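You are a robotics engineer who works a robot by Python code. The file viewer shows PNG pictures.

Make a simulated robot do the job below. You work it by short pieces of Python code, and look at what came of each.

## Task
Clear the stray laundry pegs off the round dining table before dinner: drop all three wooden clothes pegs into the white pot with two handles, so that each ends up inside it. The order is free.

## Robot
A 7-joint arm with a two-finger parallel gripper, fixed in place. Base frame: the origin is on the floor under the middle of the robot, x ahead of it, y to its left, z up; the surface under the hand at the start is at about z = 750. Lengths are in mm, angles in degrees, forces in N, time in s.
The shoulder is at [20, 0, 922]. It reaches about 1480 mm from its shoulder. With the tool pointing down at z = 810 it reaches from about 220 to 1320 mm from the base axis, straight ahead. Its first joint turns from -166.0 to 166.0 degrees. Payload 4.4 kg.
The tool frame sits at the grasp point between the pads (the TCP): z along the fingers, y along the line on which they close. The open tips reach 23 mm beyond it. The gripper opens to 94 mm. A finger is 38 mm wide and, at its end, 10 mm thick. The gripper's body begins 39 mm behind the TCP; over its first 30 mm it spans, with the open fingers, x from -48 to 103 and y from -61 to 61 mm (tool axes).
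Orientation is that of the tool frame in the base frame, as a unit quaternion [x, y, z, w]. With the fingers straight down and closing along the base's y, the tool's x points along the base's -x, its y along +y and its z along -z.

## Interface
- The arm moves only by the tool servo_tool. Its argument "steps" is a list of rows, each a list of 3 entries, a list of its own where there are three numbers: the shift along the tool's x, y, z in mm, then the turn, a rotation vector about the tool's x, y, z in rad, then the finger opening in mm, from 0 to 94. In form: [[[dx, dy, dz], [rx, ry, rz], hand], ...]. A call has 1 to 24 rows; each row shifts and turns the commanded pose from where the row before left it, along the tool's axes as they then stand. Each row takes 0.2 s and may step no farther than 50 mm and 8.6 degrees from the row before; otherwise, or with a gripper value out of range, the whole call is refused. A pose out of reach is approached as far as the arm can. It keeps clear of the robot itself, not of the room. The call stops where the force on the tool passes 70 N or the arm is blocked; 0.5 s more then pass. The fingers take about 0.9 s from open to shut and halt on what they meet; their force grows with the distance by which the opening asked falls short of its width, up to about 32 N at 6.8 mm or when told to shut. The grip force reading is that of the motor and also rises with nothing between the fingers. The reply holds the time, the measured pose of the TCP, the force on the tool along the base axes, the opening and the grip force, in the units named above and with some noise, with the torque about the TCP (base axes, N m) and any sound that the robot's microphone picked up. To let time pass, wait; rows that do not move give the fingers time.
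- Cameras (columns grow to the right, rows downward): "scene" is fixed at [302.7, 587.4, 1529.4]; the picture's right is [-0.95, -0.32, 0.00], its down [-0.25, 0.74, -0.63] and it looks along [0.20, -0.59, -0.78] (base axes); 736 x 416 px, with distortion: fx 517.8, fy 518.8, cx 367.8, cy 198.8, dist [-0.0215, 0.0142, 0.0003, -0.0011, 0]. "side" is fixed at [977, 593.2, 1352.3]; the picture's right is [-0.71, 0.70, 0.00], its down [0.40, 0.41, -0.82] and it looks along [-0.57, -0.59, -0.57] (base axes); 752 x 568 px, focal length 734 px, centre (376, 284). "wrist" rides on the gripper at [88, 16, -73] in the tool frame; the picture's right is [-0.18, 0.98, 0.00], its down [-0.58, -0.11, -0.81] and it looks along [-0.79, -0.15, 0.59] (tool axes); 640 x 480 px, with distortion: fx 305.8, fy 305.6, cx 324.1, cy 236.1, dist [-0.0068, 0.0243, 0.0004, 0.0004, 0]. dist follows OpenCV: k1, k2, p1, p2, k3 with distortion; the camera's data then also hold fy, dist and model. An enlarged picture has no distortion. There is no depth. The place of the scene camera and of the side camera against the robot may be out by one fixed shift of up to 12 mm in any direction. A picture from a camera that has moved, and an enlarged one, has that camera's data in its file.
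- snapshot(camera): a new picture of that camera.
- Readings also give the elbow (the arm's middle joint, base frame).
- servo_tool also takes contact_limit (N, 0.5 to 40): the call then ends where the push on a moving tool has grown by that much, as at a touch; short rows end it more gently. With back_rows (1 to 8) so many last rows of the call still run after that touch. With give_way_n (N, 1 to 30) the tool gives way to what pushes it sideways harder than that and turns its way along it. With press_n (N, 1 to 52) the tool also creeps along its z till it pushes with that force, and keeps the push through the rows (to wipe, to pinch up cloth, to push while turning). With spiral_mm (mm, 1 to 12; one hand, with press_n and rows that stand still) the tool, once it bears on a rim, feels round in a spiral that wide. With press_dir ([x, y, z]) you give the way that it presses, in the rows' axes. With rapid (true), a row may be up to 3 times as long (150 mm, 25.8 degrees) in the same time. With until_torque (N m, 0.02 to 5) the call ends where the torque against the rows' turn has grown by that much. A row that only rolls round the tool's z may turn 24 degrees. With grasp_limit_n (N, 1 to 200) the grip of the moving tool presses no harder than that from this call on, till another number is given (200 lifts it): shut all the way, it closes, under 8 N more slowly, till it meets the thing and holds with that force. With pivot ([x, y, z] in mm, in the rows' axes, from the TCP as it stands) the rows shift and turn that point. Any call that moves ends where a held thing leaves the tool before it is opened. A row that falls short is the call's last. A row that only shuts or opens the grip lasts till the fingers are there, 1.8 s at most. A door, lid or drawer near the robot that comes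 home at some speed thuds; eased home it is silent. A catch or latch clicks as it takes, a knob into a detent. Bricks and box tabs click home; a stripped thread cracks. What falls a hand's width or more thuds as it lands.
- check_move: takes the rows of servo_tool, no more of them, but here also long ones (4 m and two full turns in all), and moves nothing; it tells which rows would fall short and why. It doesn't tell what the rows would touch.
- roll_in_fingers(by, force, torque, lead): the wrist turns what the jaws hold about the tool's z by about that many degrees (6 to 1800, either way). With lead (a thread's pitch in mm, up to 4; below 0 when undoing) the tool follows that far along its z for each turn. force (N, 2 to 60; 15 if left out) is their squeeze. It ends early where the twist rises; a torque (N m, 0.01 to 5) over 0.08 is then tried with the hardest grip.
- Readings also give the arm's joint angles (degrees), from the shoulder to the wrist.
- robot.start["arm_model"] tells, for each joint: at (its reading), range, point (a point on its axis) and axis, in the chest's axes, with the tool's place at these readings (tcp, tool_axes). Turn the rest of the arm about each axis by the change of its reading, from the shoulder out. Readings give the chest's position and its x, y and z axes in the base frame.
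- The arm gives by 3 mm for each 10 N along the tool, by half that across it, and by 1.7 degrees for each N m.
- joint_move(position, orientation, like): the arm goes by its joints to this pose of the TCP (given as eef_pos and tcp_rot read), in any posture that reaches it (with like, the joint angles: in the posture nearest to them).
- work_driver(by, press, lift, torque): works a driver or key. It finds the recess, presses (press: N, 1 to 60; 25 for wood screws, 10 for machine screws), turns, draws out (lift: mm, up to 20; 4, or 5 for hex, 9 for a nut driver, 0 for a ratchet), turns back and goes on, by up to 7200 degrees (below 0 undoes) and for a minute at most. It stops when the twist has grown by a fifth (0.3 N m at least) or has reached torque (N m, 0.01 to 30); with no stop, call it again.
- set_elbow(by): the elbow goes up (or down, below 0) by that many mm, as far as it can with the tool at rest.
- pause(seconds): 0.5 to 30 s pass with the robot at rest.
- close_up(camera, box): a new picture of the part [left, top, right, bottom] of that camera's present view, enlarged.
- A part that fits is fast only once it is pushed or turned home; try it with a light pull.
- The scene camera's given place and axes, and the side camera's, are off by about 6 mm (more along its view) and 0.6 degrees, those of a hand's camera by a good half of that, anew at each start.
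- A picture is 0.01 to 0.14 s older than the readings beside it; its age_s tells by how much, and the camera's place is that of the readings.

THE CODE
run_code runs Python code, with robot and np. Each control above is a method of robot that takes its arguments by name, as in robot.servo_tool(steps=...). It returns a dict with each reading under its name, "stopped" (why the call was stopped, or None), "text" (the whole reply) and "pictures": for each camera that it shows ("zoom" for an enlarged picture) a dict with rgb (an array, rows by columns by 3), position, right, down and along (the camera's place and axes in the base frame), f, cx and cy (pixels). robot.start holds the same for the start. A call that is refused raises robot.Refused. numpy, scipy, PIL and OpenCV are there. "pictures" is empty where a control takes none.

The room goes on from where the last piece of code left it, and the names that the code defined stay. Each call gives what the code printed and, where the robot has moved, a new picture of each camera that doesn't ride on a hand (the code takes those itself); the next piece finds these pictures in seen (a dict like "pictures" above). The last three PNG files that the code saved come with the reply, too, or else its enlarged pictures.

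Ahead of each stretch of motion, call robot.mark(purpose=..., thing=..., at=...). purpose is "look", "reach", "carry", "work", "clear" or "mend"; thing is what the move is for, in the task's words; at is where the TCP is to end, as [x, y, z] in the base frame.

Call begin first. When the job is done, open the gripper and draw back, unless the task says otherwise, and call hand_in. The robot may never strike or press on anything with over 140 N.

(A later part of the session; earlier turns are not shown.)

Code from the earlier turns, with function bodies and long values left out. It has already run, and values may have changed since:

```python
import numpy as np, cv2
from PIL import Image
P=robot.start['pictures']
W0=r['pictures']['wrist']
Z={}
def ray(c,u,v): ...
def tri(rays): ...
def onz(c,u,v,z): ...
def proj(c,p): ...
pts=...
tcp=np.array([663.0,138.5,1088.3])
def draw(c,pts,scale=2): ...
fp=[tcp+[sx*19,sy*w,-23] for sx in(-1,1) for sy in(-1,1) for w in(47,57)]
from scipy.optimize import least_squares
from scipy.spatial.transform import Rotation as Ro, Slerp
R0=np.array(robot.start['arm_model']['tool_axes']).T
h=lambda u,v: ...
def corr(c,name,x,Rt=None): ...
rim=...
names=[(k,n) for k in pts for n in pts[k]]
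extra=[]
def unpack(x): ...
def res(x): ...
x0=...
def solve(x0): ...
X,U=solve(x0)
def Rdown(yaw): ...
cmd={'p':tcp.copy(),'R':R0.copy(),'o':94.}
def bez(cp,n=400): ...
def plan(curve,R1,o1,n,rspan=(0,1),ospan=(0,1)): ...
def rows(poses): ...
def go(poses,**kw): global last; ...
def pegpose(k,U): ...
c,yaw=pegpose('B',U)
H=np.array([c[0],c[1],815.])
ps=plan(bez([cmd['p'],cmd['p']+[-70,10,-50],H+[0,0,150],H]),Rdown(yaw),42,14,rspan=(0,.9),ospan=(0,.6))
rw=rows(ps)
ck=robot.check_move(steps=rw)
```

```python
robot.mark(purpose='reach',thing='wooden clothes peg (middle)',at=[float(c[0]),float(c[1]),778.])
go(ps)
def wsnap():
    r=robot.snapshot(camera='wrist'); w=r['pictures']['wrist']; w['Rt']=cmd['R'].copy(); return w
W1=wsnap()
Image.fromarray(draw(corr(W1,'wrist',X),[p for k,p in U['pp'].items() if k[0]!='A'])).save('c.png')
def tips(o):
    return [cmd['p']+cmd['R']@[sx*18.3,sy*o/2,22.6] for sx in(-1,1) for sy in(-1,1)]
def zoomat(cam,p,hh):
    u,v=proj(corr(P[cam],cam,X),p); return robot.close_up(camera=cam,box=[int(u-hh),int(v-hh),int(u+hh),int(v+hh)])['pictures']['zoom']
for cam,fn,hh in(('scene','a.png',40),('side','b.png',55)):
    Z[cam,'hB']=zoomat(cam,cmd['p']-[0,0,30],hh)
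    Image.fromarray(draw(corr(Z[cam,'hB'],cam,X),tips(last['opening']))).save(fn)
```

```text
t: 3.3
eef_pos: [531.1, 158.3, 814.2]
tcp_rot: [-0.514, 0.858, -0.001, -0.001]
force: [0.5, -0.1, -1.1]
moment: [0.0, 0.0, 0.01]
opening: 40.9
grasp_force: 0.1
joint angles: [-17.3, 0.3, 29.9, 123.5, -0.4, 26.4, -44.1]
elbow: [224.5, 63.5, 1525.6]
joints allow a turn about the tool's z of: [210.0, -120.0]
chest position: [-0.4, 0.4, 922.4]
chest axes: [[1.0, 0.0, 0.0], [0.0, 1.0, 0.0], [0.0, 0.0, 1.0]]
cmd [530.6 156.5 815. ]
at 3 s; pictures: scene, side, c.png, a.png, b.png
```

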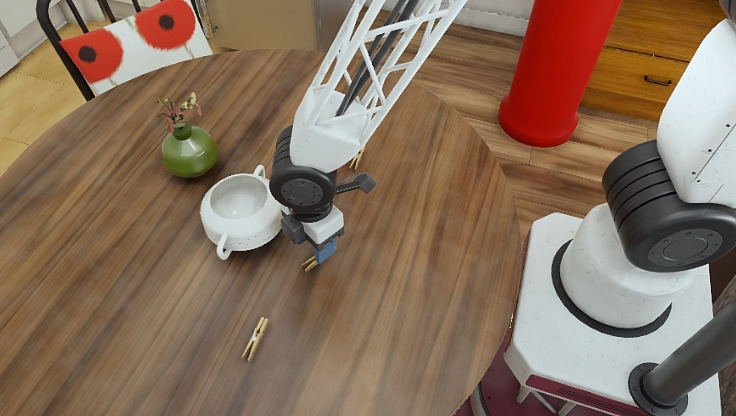

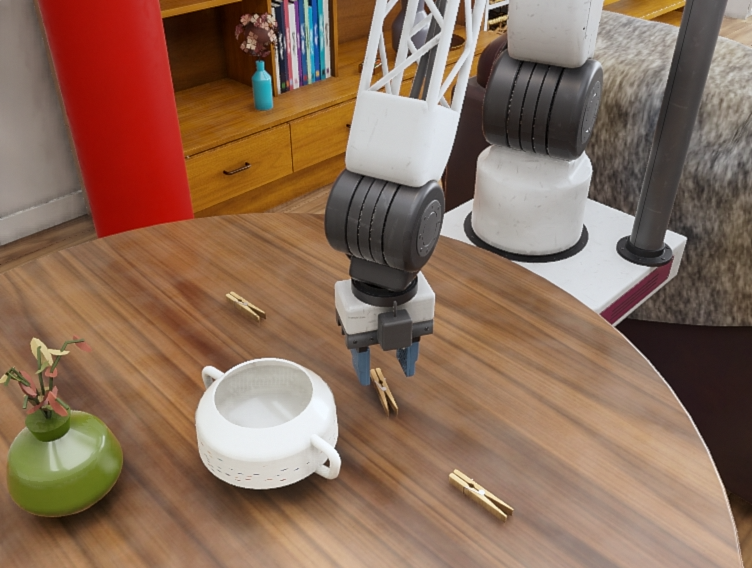

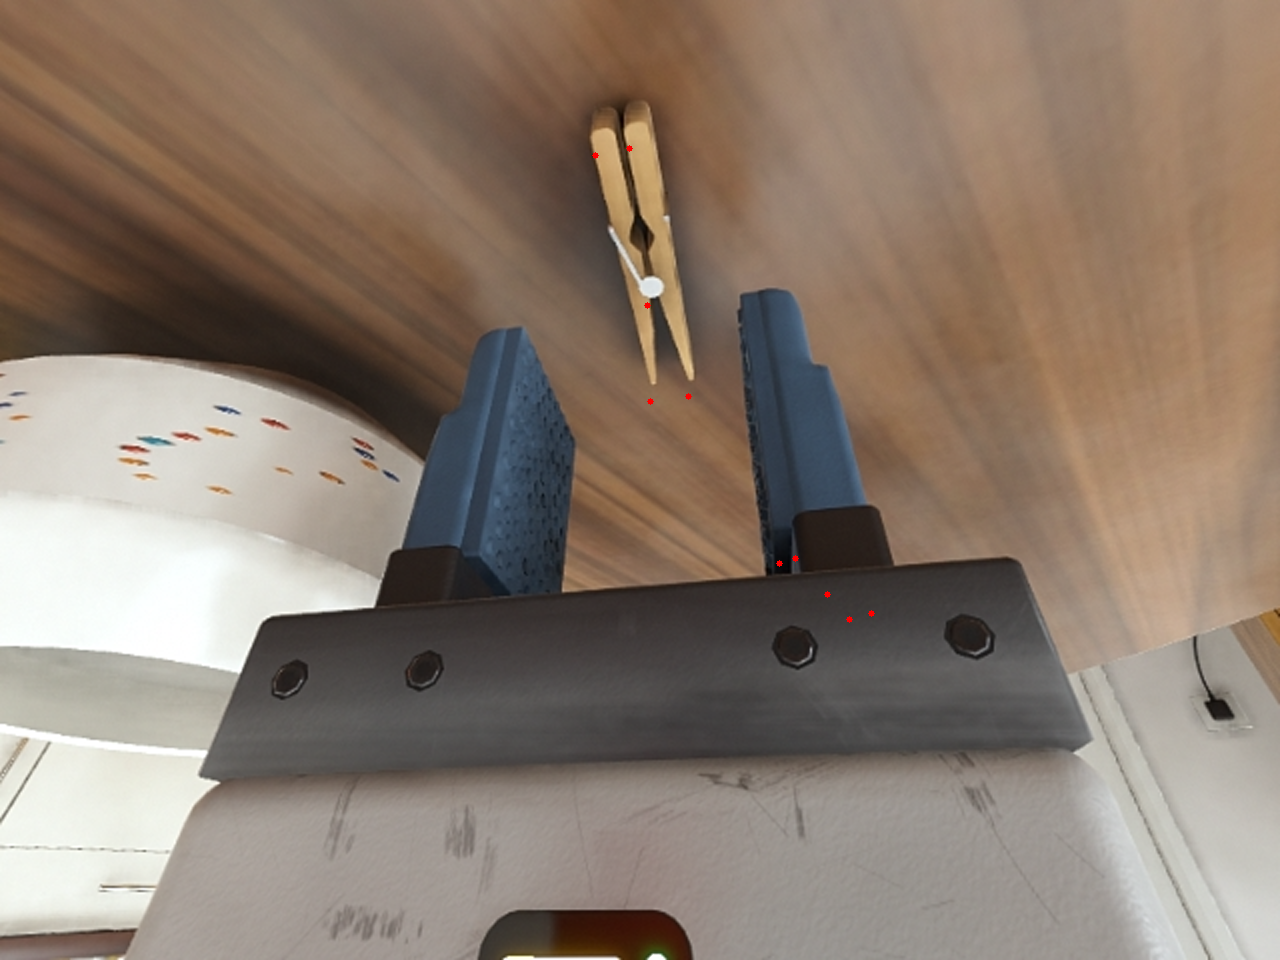

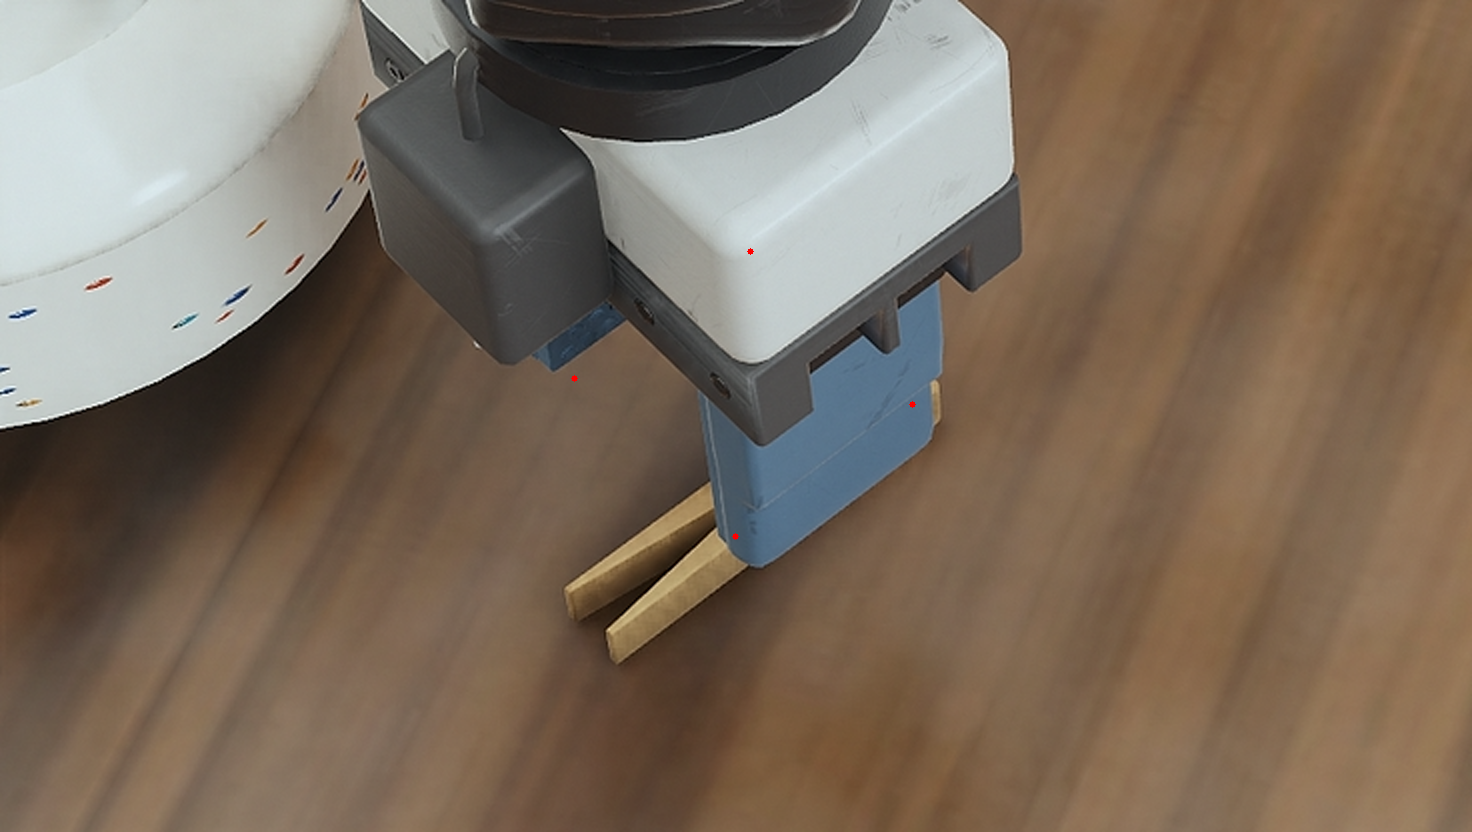

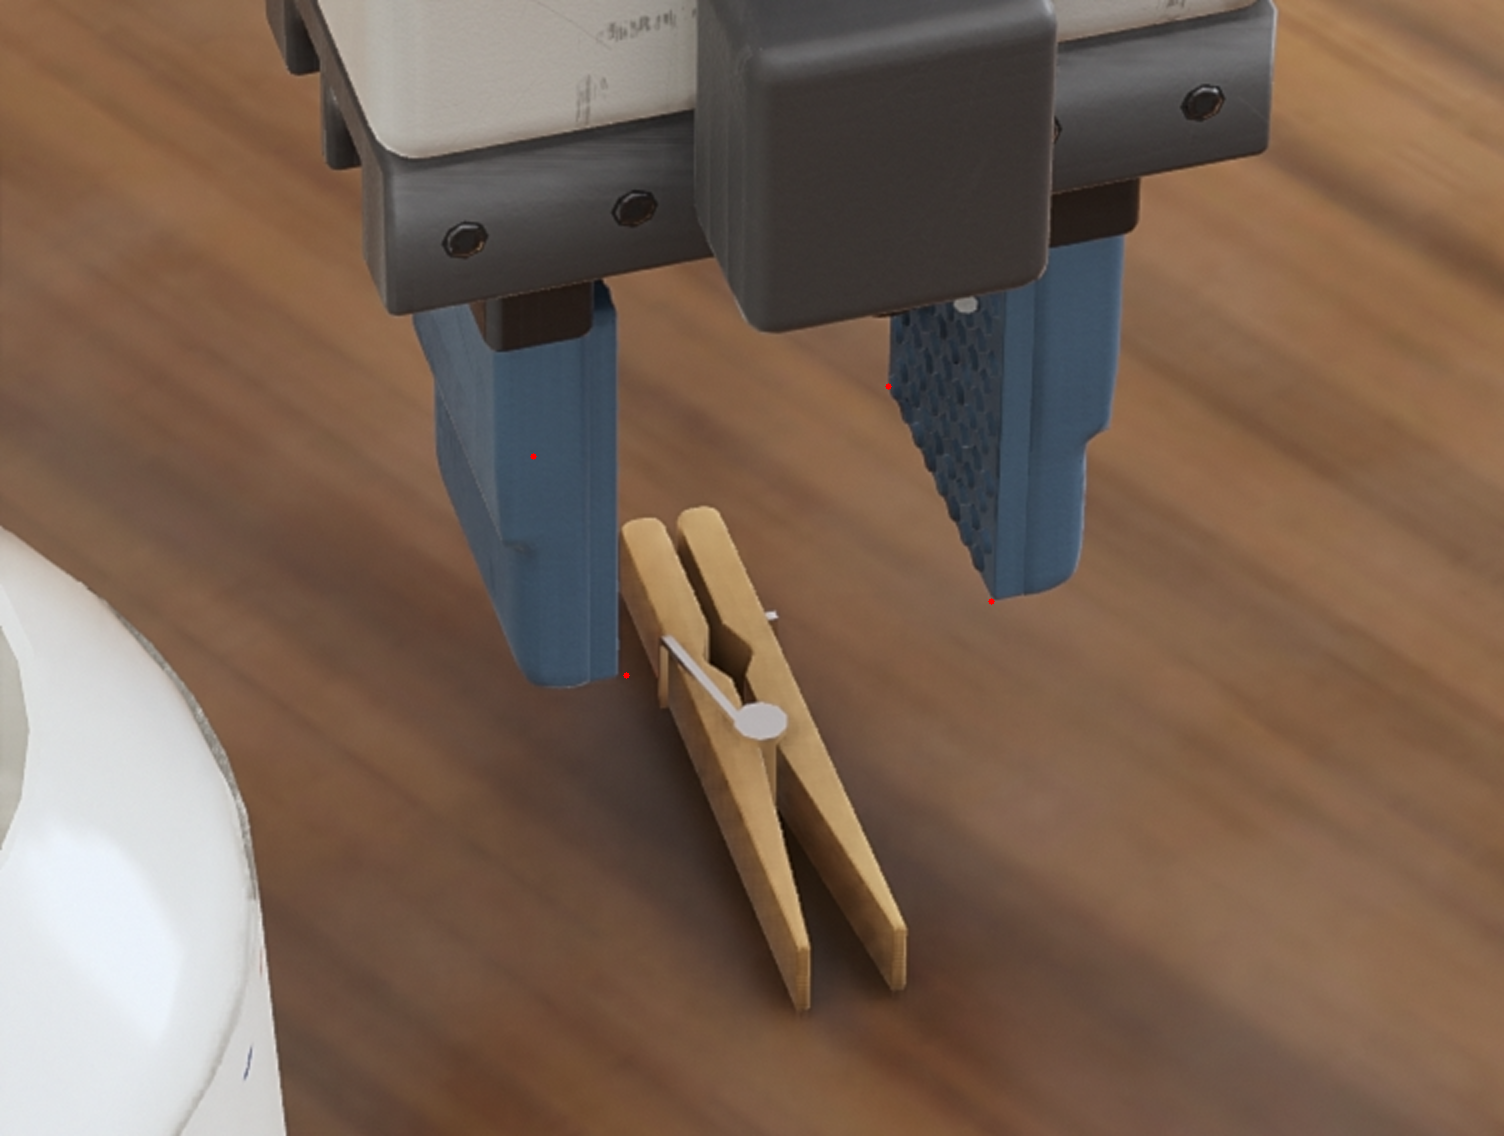

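```python
for n,uv in dict(spring=(651.5,287),jaw1=(602,132),jaw2=(636,125),tail1=(654,383),tail2=(691,378)).items():
    extra.append((('B',n),'wrist',W1,h(*uv),.7 if n=='spring' else 1.2))
pB=np.array(last['eef_pos']); RB=Ro.from_quat(last['tcp_rot']).as_matrix()
print(W1['position']-RB@(R0.T@(W0['position']-tcp)),pB)
res0=res
def res(x):
    u=unpack(x); r=list(res0(x))
    cs=corr(Z['scene','hB'],'scene',x); cd=corr(Z['side','hB'],'side',x)
    S=lambda y:pB+RB@[-u['sx'],y,-u['sz']]
    F=lambda sx,sy:pB+RB@[sx*u['fw'],sy*21,u['fz']]
    for c_,p,uv,s in[(cd,S(-u['sa']),(465,240),2),(cd,S(-u['sb']),(634,208),2),(cd,S(u['sa']),(1203,102),2),(cs,S(u['sa']),(720,384),2),(cs,S(u['sb']),(644,311),2),(cs,S(-u['sa']),(394,69),2),
        (cd,F(-1,-1),(618,675),3),(cd,F(-1,1),(996,600),3),(cd,F(1,1),(891,386),3),(cs,F(-1,-1),(553,372),3),(cs,F(-1,1),(719,536),3)]:
        r+=list((proj(c_,p)-h(*uv))/s)
    return np.array(r)
X,U=solve(X)
for k in 'ABC': print(k,pegpose(k,U))
```

```text
[530.5 157.5 812.5] [531.1 158.3 814.2]
cost 24.704486866418016 205 max 2.352357374059035 16
[-3.   1.7 -2.3 -0.2  0.4  0.2  0.7 -0.2  0.5  0.2 -0.3 -0.   3.7  1.5
  0.5  0.1  0.6 -0.  -5.2  3.4 -4.1]
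[ 18.3  22.8  25.6  39.1  21.4  47.7 677.7 135.8 839.6  48.9 759. ] [0.2 0.9 0.2 0.2 0.2 0.9 0.3 0.4 1.  0.1 1. ]
('A', 'spring') [544.6 -90.  759.9] [0.7 0.9 1. ]
('A', 'jaw1') [ 549.  -126.   759.1] [0.8 1.  1. ]
('A', 'jaw2') [ 542.  -126.4  759. ] [0.8 1.  1. ]
('A', 'tail1') [549.  -54.8 758.8] [0.7 0.8 1. ]
('A', 'tail2') [538.  -55.4 758.8] [0.7 0.8 1. ]
('B', 'spring') [529.2 156.6 760. ] [0.3 0.3 1. ]
('B', 'jaw1') [514.9 122.8 759.1] [0.3 0.3 1. ]
('B', 'jaw2') [508.8 126.  759. ] [0.3 0.3 1. ]
('B', 'tail1') [549.9 183.8 758.8] [0.4 0.4 1. ]
('B', 'tail2') [540.3 189.2 758.7] [0.4 0.4 1. ]
('C', 'spring') [564.8 329.5 760. ] [0.5 0.4 1. ]
('C', 'jaw1') [568.5 292.8 759.2] [0.5 0.4 1. ]
('C', 'jaw2') [561.5 292.8 759.2] [0.5 0.4 1. ]
('C', 'tail1') [569.7 363.8 758.9] [0.6 0.4 1. ]
('C', 'tail2') [558.6 363.5 758.8] [0.6 0.4 1. ]
A (array([544.5, -90.6, 758.9]), np.float64(271.57885282584425))
B (array([528.5, 155.4, 758.9]), np.float64(241.84978635135127))
C (array([564.6, 328.2, 759. ]), np.float64(270.6452169806288))
at 3 s; pictures: none, as the robot has not moved
```

```python
c,yaw=pegpose('B',U); G=np.array([c[0],c[1],775.3])
robot.mark(purpose='reach',thing='wooden clothes peg (middle)',at=G.tolist())
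go(plan(bez([cmd['p'],G+[0,0,20],G]),Rdown(yaw),42,5),contact_limit=8)
if not last['stopped']:
    go([(cmd['p'],cmd['R'],0)],grasp_limit_n=15)
w=wsnap(); Image.fromarray(w['rgb']).save('c.png')
Image.fromarray(zoomat('side',cmd['p'],55)['rgb']).save('b.png')
```

```text
t: 5.4
eef_pos: [528.2, 157.0, 777.1]
tcp_rot: [-0.514, 0.858, -0.001, -0.001]
force: [-0.2, 0.1, -0.5]
moment: [0.0, 0.0, -0.01]
opening: 40.9
grasp_force: 0.0
joint angles: [-17.2, 2.4, 32.0, 122.9, -0.5, 22.7, -44.1]
elbow: [254.9, 74.8, 1511.7]
joints allow a turn about the tool's z of: [210.0, -120.0]
chest position: [-0.4, 0.4, 922.4]
chest axes: [[1.0, 0.0, 0.0], [0.0, 1.0, 0.0], [0.0, 0.0, 1.0]]
cmd [528.5 155.4 775.3]
t: 7.8
eef_pos: [528.2, 157.0, 776.9]
tcp_rot: [-0.514, 0.858, -0.001, -0.001]
force: [0.1, -0.6, 0.3]
mean force: [0.08, 0.15, 0.06]
moment: [0.0, 0.02, 0.02]
opening: 0.1
grasp_force: 0.0
joint angles: [-17.2, 2.5, 32.0, 122.9, -0.5, 22.7, -44.1]
elbow: [254.9, 74.8, 1511.7]
joints allow a turn about the tool's z of: [210.0, -120.0]
chest position: [-0.4, 0.4, 922.4]
chest axes: [[1.0, 0.0, 0.0], [0.0, 1.0, 0.0], [0.0, 0.0, 1.0]]
cmd [528.5 155.4 775.3]
at 8 s; pictures: scene, side, c.png, b.png
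```

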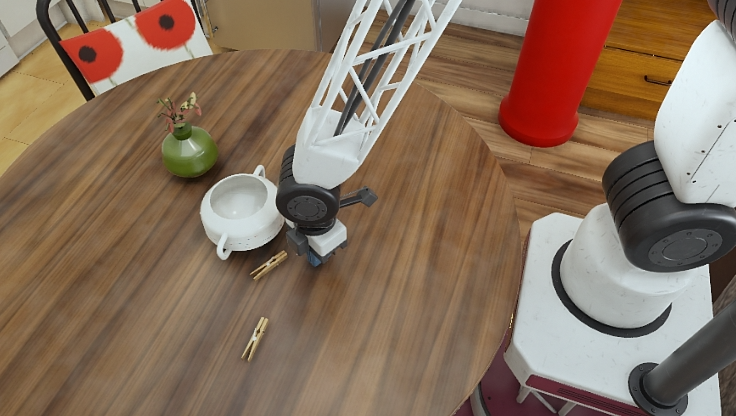

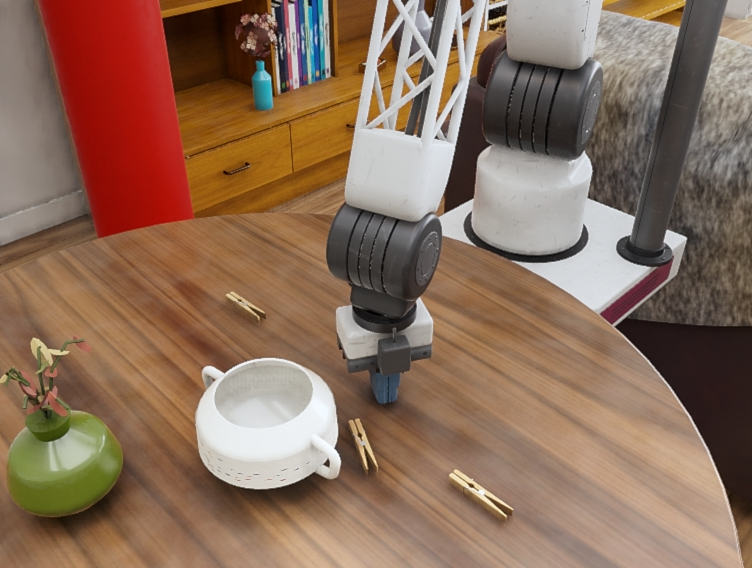

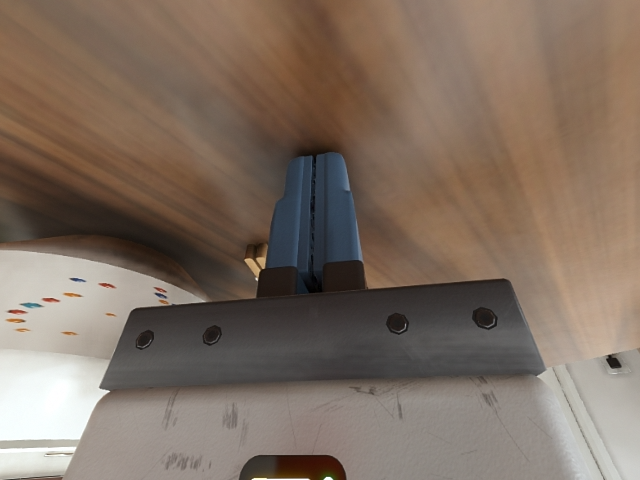

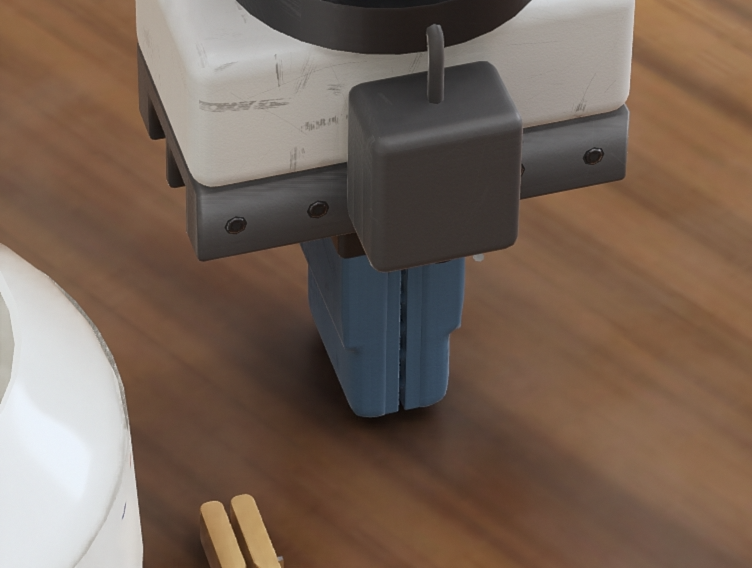

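```python
Z['scene','D']=robot.close_up(camera='scene',box=[268-36,265-36,268+36,265+36])['pictures']['zoom']
Z['side','D']=robot.close_up(camera='side',box=[363-48,446-48,363+48,446+48])['pictures']['zoom']
Z['scene','f']=robot.close_up(camera='scene',box=[315-34,255-34,315+34,255+34])['pictures']['zoom']
Z['side','f']=robot.close_up(camera='side',box=[385-46,385-46,385+46,385+46])['pictures']['zoom']
Image.fromarray(np.hstack([Z['scene','D']['rgb'],Z['scene','f']['rgb']])).save('a.png')
Image.fromarray(np.hstack([Z['side','D']['rgb'],Z['side','f']['rgb']])).save('b.png')
Image.fromarray(robot.close_up(camera='wrist',box=[220,130,400,300])['pictures']['zoom']['rgb']).save('c.png')
```

```text
at 8 s; pictures: a.png, b.png, c.png
```

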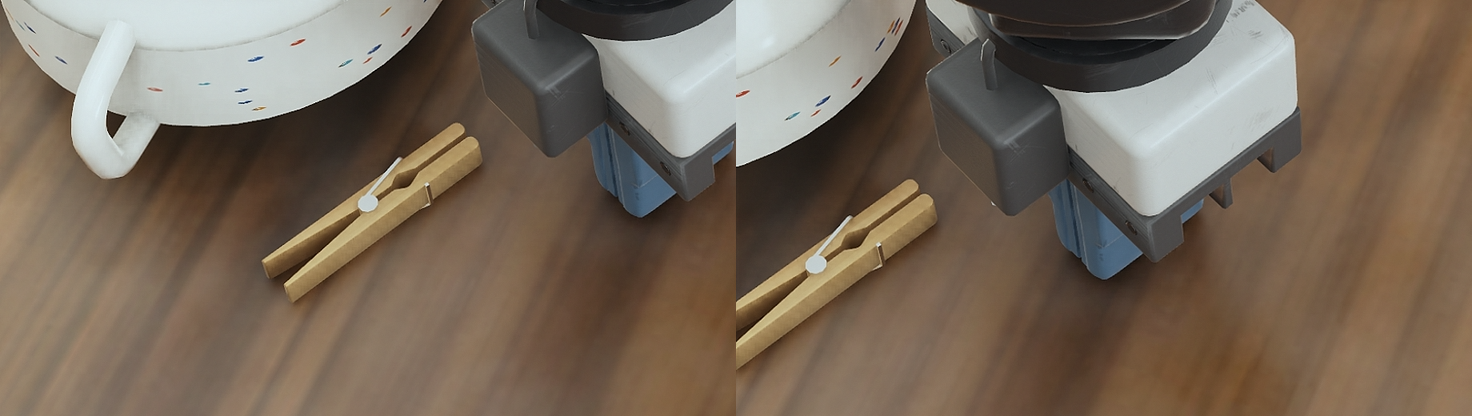

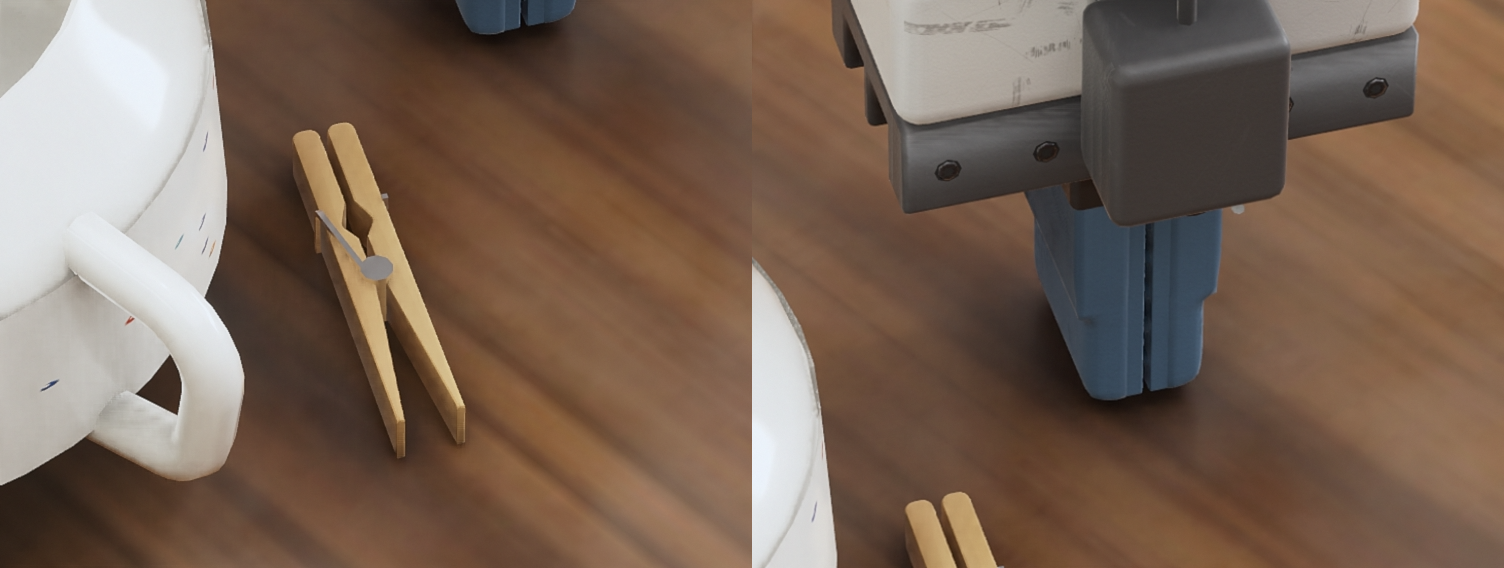

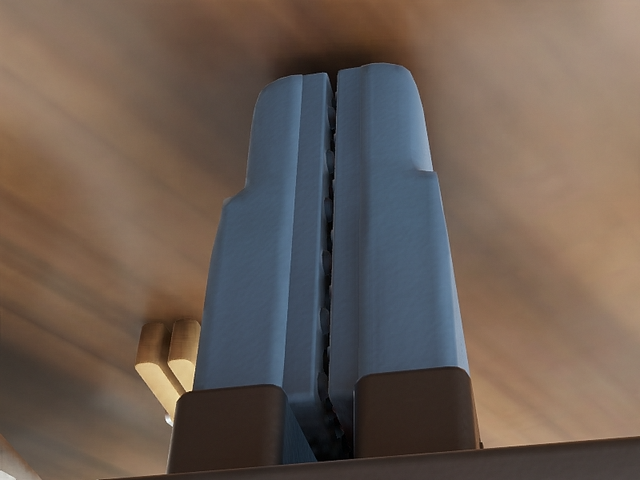

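```python
C=lambda cam,k:corr(Z[cam,k],cam,X)
ptsD={'spring':((368,203),(377,267)),'jaw1':((459,126),(305,133)),'jaw2':((473,140),(340,126)),'tail1':((263,261),(401,420)),'tail2':((287,287),(462,406))}
for n,(a,b) in ptsD.items():
    p,e=tri([ray(C('scene','D'),*a),ray(C('side','D'),*b)]); U['pp']['D',n]=p; print(n,p,e)
print(pegpose('D',U))
for n,a,b in(('handle root top',(122,32),(88,240)),('handle outer top',(88,135),(215,350)),('handle outer bottom',(112,165),(205,455)),('handle root bottom',(142,122),(110,420))):
    print(n,tri([ray(C('scene','D'),*a),ray(C('side','D'),*b)]))
print('tip',tri([ray(C('scene','f'),1083-736,261),ray(C('side','f'),1150-752,391)]))
print('screw',tri([ray(C('scene','f'),1133-736,226),ray(C('side','f'),1376-752,88)]))
# pot profile overlay
def circ(r,z,n=90): return [[677.7+r*np.cos(a),135.8+r*np.sin(a),z] for a in np.linspace(0,2*np.pi,n)]
Z['side','pot2']=robot.close_up(camera='side',box=[175,345,360,500])['pictures']['zoom']
Image.fromarray(draw(C('side','pot2'),circ(48.9,839.6)+circ(72,810)+circ(72,775))).save('b.png')
Image.fromarray(draw(C('scene','pot'),circ(48.9,839.6)+circ(72,810)+circ(72,775))).save('a.png')
# peg top outline, rectified
def rect(cam,ctr,yaw,z,s=12,L=45,Wd=15):
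    a=np.radians(yaw); ex=np.array([np.cos(a),np.sin(a),0]); ey=np.array([-np.sin(a),np.cos(a),0])
    uu,vv=np.meshgrid(np.arange(-L*s,L*s)/s,np.arange(-Wd*s,Wd*s)/s)
    Pw=np.array([ctr[0],ctr[1],z])+uu[...,None]*ex+vv[...,None]*ey-cam['position']
    d=Pw@cam['along']
    return cv2.remap(cam['rgb'],(Pw@cam['right']/d*cam['f']+cam['cx']).astype('f4'),(Pw@cam['down']/d*cam['f']+cam['cy']).astype('f4'),cv2.INTER_CUBIC)
Image.fromarray(np.vstack([rect(C('side',k),*pegpose(k,U),759) for k in 'CD'])).save('c.png')
```

```text
spring [604.1 200.5 760.3] [0.0, 0.0]
jaw1 [590.3 166.5 759.6] [0.1, 0.1]
jaw2 [584.2 169.6 759.4] [0.1, 0.1]
tail1 [624.8 228.1 759.3] [0.0, 0.0]
tail2 [614.6 233.1 758.5] [0.2, 0.2]
(array([603.5, 199.3, 759.2]), np.float64(242.5833760744629))
handle root top (array([670.9, 203. , 820.1]), [0.3, 0.3])
handle outer top (array([667.5, 231.4, 812.3]), [1.3, 1.3])
handle outer bottom (array([668.8, 227.2, 786.4]), [0.5, 0.5])
handle root bottom (array([671.5, 206.8, 779.6]), [0.2, 0.2])
tip (array([536.1, 171.2, 753.3]), [0.0, 0.0])
screw (array([505.6, 196.3, 824.3]), [0.3, 0.3])
at 8 s; pictures: b.png, a.png, c.png
```

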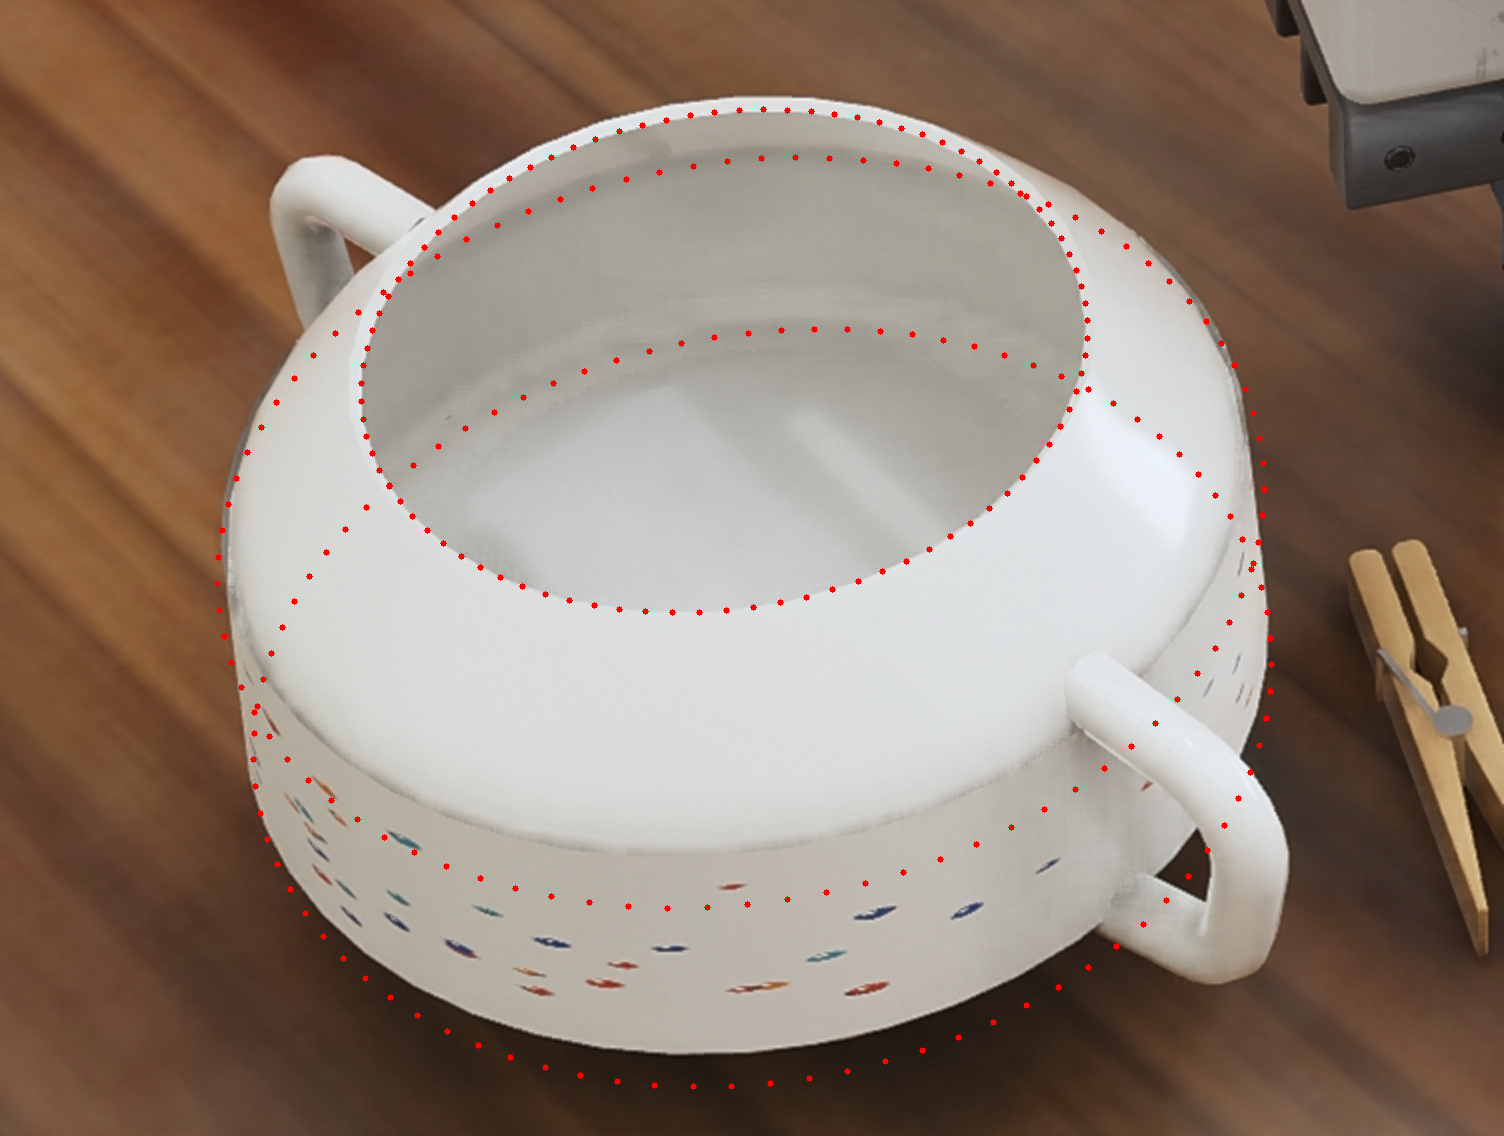

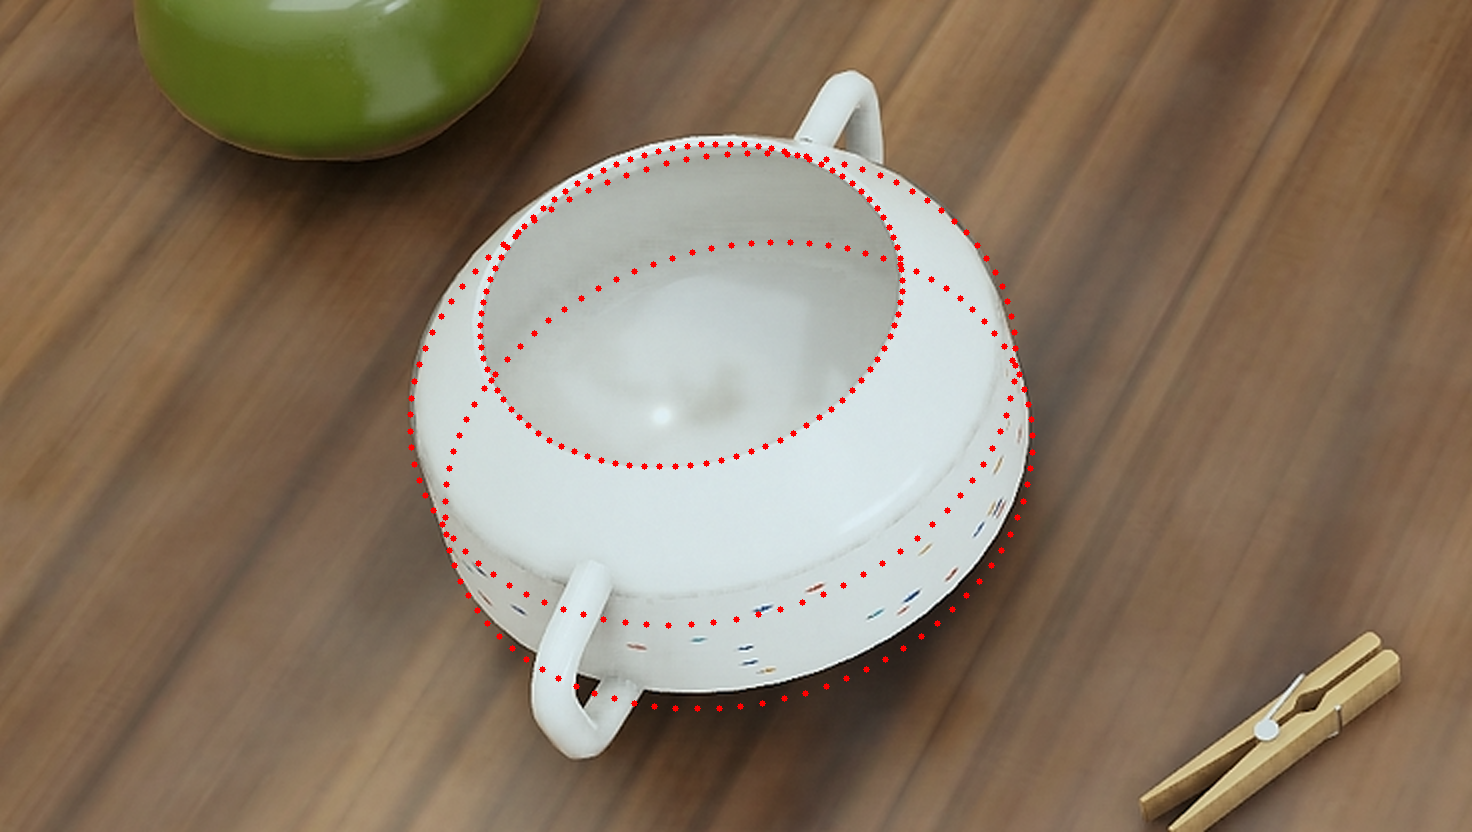

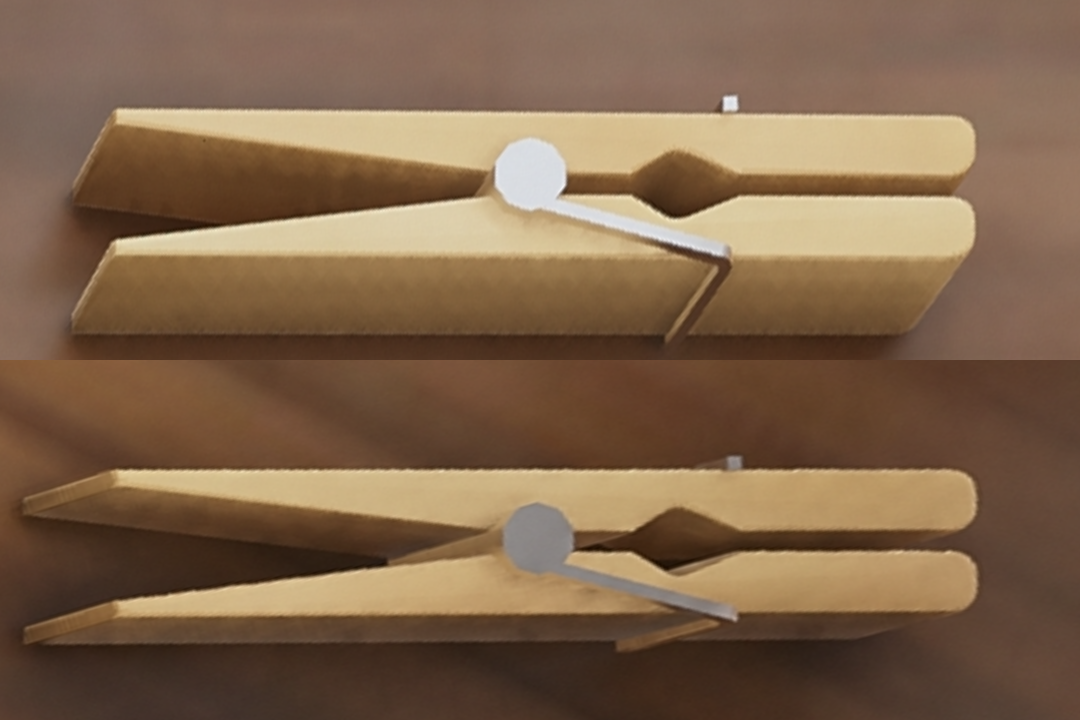

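```python
def boxpts(x0,x1,y0,y1,z0,z1,s=4):
    g=[np.linspace(a,b,max(2,int(abs(b-a)/s)+1)) for a,b in((x0,x1),(y0,y1),(z0,z1))]
    M=np.stack(np.meshgrid(*g,indexing='ij'),-1); m=np.ones(M.shape[:3],bool); m[1:-1,1:-1,1:-1]=False
    return M[m]
BODY=np.vstack([boxpts(-26,26,-47.5,47.5,-95,-39),boxpts(-48,-26,-17,17,-80,-39),boxpts(68,110,-5,38,-98,-52),boxpts(-38,38,-38,38,-130,-95,8),boxpts(-60,60,-60,60,-230,-125,15)])
def fing(o):
    return np.vstack([boxpts(-19,19,s*o/2,s*(o/2+10),5,23) for s in(1,-1)]+[boxpts(-19,19,s*o/2,s*(o/2+14),-26,5) for s in(1,-1)]+[boxpts(-21,21,s*o/2,s*(o/2+15),-39,-26) for s in(1,-1)])
PC=np.array([677.7,135.8])
prof=np.array([[45,750],[62,762],[71,776],[71,817],[66,826],[51.5,840],[48.5,839]])
def segd(Q,a,b):
    t=np.clip((Q-a)@(b-a)/((b-a)@(b-a)),0,1); return np.linalg.norm(Q-a-t[:,None]*(b-a),axis=1)
hd=np.array([[671,200,818],[667.5,230,810],[668,228,786],[671,204,777.]]); hd2=hd.copy(); hd2[:,:2]=2*PC-hd[:,:2]
def potd(Q,inside_ok=False):
    rz=np.c_[np.linalg.norm(Q[:,:2]-PC,axis=1),Q[:,2]]
    d=np.min([segd(rz,prof[i],prof[i+1]) for i in range(len(prof)-1)],0)
    if not inside_ok:
        d=np.where((rz[:,1]<840)&(rz[:,0]<np.interp(rz[:,1],prof[:-1,1],prof[:-1,0])),-d,d)
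    dh=np.min([segd(Q,H_[i],H_[i+1]) for H_ in(hd,hd2) for i in range(3)],0)-6
    return np.minimum(d,dh).min()
cD,yD=pegpose('D',U); ax=np.array([np.cos(np.radians(yD)),np.sin(np.radians(yD)),0])
def grasp(psi,phi,th,s):
    R=Rdown(yD+psi)@Ro.from_rotvec([np.radians(th),0,0]).as_matrix()@Ro.from_rotvec([0,np.radians(phi),0]).as_matrix()
    a=np.radians(abs(phi)); base=min(38,8.5/np.tan(a+1e-6)); 
    o=(base+8.5*np.tan(a))*np.tan(np.radians(abs(psi)))+13/np.cos(np.radians(psi))+13
    sg=1 if (R@[1,0,0])[2]<0 else -1
    k=np.array([sg*(19-base*.42),0,23])
    p=cD+ax*s-R@k
    F=fing(o); p[2]+=751-(p+F@R.T)[:,2].min()
    return p,R,o,potd(p+F@R.T),potd(p+BODY@R.T),(p+BODY@R.T)[:,2].min()-750
out=[]
for psi in(-40,-30,-20,-10,0,10,20,30,40):
  for phi in(-30,-20,0,20,30,40,50):
    for th in(0,6,12):
      for s in(-20,-10,0,15):
        p,R,o,a,b,t=grasp(psi,phi,th,s); out.append((min(a,b,t),psi,phi,th,s,o,a,b,t))
out=np.array(out); print(grasp(0,20,12,0)[1][:,2]*100)
for r_ in out[out[:,0]>5]: 
    if abs(r_[1])<=30: print(r_)
```

```text
[  1.6 -39.4 -91.9]
[  5.9   0.   20.   12.  -20.   26.    5.9   6.6  49.5]
[  5.6  10.   50.   12.  -20.   29.2   5.6  11.6  19.8]
at 8 s; pictures: none, as the robot has not moved
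```

```python
sg_,zg_=np.meshgrid(np.arange(-35.5,36,.5),np.arange(750.25,759.2,.5))
def grasp(psi,phi,th,s,marg=10):
    R=Rdown(yD+psi)@Ro.from_rotvec([np.radians(th),0,0]).as_matrix()@Ro.from_rotvec([0,np.radians(phi),0]).as_matrix()
    sg=1 if (R@[1,0,0])[2]<0 else -1
    p=cD+ax*s-R@np.array([sg*19,0,23])     # s: place of the pads' low corner along the peg
    ay=np.cross([0,0,-1],ax); o=24
    for it in range(3):
        F=fing(o); p[2]+=750.7-(p+F@R.T)[:,2].min()
        ar=[];ys=[]
        for sd in(-1,1):
            Q=np.c_[cD[0]+ax[0]*sg_.ravel()+sd*6*ay[0],cD[1]+ax[1]*sg_.ravel()+sd*6*ay[1],zg_.ravel()]
            T=(Q-p)@R; m=(abs(T[:,0])<19)&(T[:,2]<23); ar.append(m.sum()*.25); ys+=list(T[m,1])
        if min(ar)==0: return None
        p=p+R[:,1]*(max(ys)+min(ys))/2; o=max(ys)-min(ys)+marg
    F=fing(o)
    return p,R,o,potd(p+F@R.T),potd(p+BODY@R.T),(p+BODY@R.T)[:,2].min()-750,min(ar)
out=[]
for psi in(0,8,16,24):
  for phi in(10,20,30,40,45,50,55):
    for th in(0,4,8):
      for s in(-36,-30,-25,-20):
        g=grasp(psi,phi,th,s)
        if g: out.append((min(g[3:6]),psi,phi,th,s,*g[2:]))
out=np.array(out)
print('clear psi phi th s o fing body table area')
for r_ in out[(out[:,0]>6.5)&(out[:,-1]>35)]: print(r_)
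print('end grip')
for phi in(20,25,30,35):
    R=Rdown(yD-90)@Ro.from_rotvec([0,-np.radians(phi),0]).as_matrix()
    p=cD+np.cross([0,0,-1],ax)*5-R@[19,0,23]; F=fing(88); p[2]+=751-(p+F@R.T)[:,2].min()
    print(phi,potd(p+F@R.T),potd(p+BODY@R.T),(p+BODY@R.T)[:,2].min()-750)
```

```text
clear psi phi th s o fing body table area
[  8.1   8.   55.    4.  -30.   23.4   8.7   8.1  12.8  37.5]
[  6.6  24.   55.    0.  -30.   26.7   6.6  16.4  12.5  49. ]
end grip
20 1.4110022644754565 -0.6841065593225468 40.3531135163073
25 2.004501915321665 6.718643909476147 30.514822209345084
30 2.670744681376689 13.844220916073711 20.451905283832957
35 2.8900817161637224 20.65757442218006 10.24094761372919
at 8 s; pictures: none, as the robot has not moved
```

```python
W2=wsnap()
def drawc(c,rz,scale=2):
    im=cv2.resize(c['rgb'],None,fx=scale,fy=scale,interpolation=cv2.INTER_CUBIC).copy()
    cols=[(255,0,0),(0,160,0),(0,0,255),(255,0,255),(0,200,200),(255,150,0)]
    for (r,z),col in zip(rz,cols):
        for p in circ(r,z,180):
            q=np.array(p)-c['position']
            if q@c['along']<0.55*np.linalg.norm(q): continue
            u,v=proj(c,p); cv2.circle(im,(int((u+.5)*scale),int((v+.5)*scale)),2,col,-1)
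    return im
rz=[(51.5,839.6),(70,818),(71,780),(62,765),(45,750)]
Image.fromarray(np.hstack([drawc(corr(w_,'wrist',X),rz,3)[450:1300,:750] for w_ in(W1,W2)])).save('a.png')
Image.fromarray(drawc(C('side','pot2'),rz[:3])).save('b.png')
out=[]
for psi in(-8,0,8,16):
  for phi in(0,5,10,20,30,40,50):
    for th in(10,13,16,20):
      for s in(-42,-36,-30,-24):
        g=grasp(psi,phi+.01,th,s)
        if g: out.append((min(g[3:6]),psi,phi,th,s,*g[2:]))
out=np.array(out)
print('clear psi phi th s o fing body table area')
for r_ in out[(out[:,0]>4.5)&(out[:,-1]>10)]: print(r_)
```

```text
clear psi phi th s o fing body table area
[  6.3  -8.    5.   13.  -42.   24.1  10.8   6.3  54.6  12.2]
[  5.7  -8.    5.   13.  -36.   24.8   9.4   5.7  54.6  19.8]
[  4.7  -8.    5.   13.  -30.   24.9   8.2   4.7  54.6  19.2]
[  4.9  -8.   10.   10.  -42.   24.   10.3   4.9  55.2  17.5]
[  9.   -8.   10.   13.  -36.   23.8  11.2   9.   53.2  11.8]
[  7.6  -8.   10.   13.  -30.   23.9   9.9   7.6  53.3  11. ]
[  6.2  -8.   10.   13.  -24.   23.9   8.9   6.2  53.3  11. ]
[  4.5   0.    0.   16.  -42.   22.5   9.1   4.5  53.1  31.5]
[  7.1   0.   10.   13.  -36.   22.7   8.4   7.1  53.1  12.5]
[  5.8   0.   10.   13.  -30.   22.7   6.8   5.8  53.1  13.5]
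[  4.8   0.   10.   13.  -24.   22.7   5.6   4.8  53.1  13.5]
[  5.1   0.   20.   10.  -36.   22.7   9.3   5.1  49.1  16.5]
[  5.9   0.   50.   10.  -30.   22.7  12.6   5.9  18.8  12.8]
[  4.8   8.   10.   10.  -42.   25.3   6.9   4.8  55.3  11.5]
[  6.3   8.   20.   10.  -36.   23.8   6.3   8.9  49.2  12.8]
[  4.7   8.   30.   10.  -30.   23.5   4.7   7.4  40.1  14.2]
[  7.1   8.   40.   10.  -30.   23.2   7.1   8.8  29.9  13.2]
[  5.4   8.   40.   10.  -24.   23.2   5.4   6.1  29.9  13.2]
[ 10.    8.   50.   10.  -30.   23.3  10.   11.7  18.9  12.8]
[  7.9   8.   50.   10.  -24.   23.3   7.9   8.2  18.9  12.8]
[  4.7  16.   40.   10.  -30.   24.8   4.7  14.3  30.   11.8]
[  8.1  16.   50.   10.  -30.   24.5   8.1  17.6  19.   12. ]
[  5.8  16.   50.   10.  -24.   24.5   5.8  14.6  19.   12. ]
at 8 s; pictures: a.png, b.png
```

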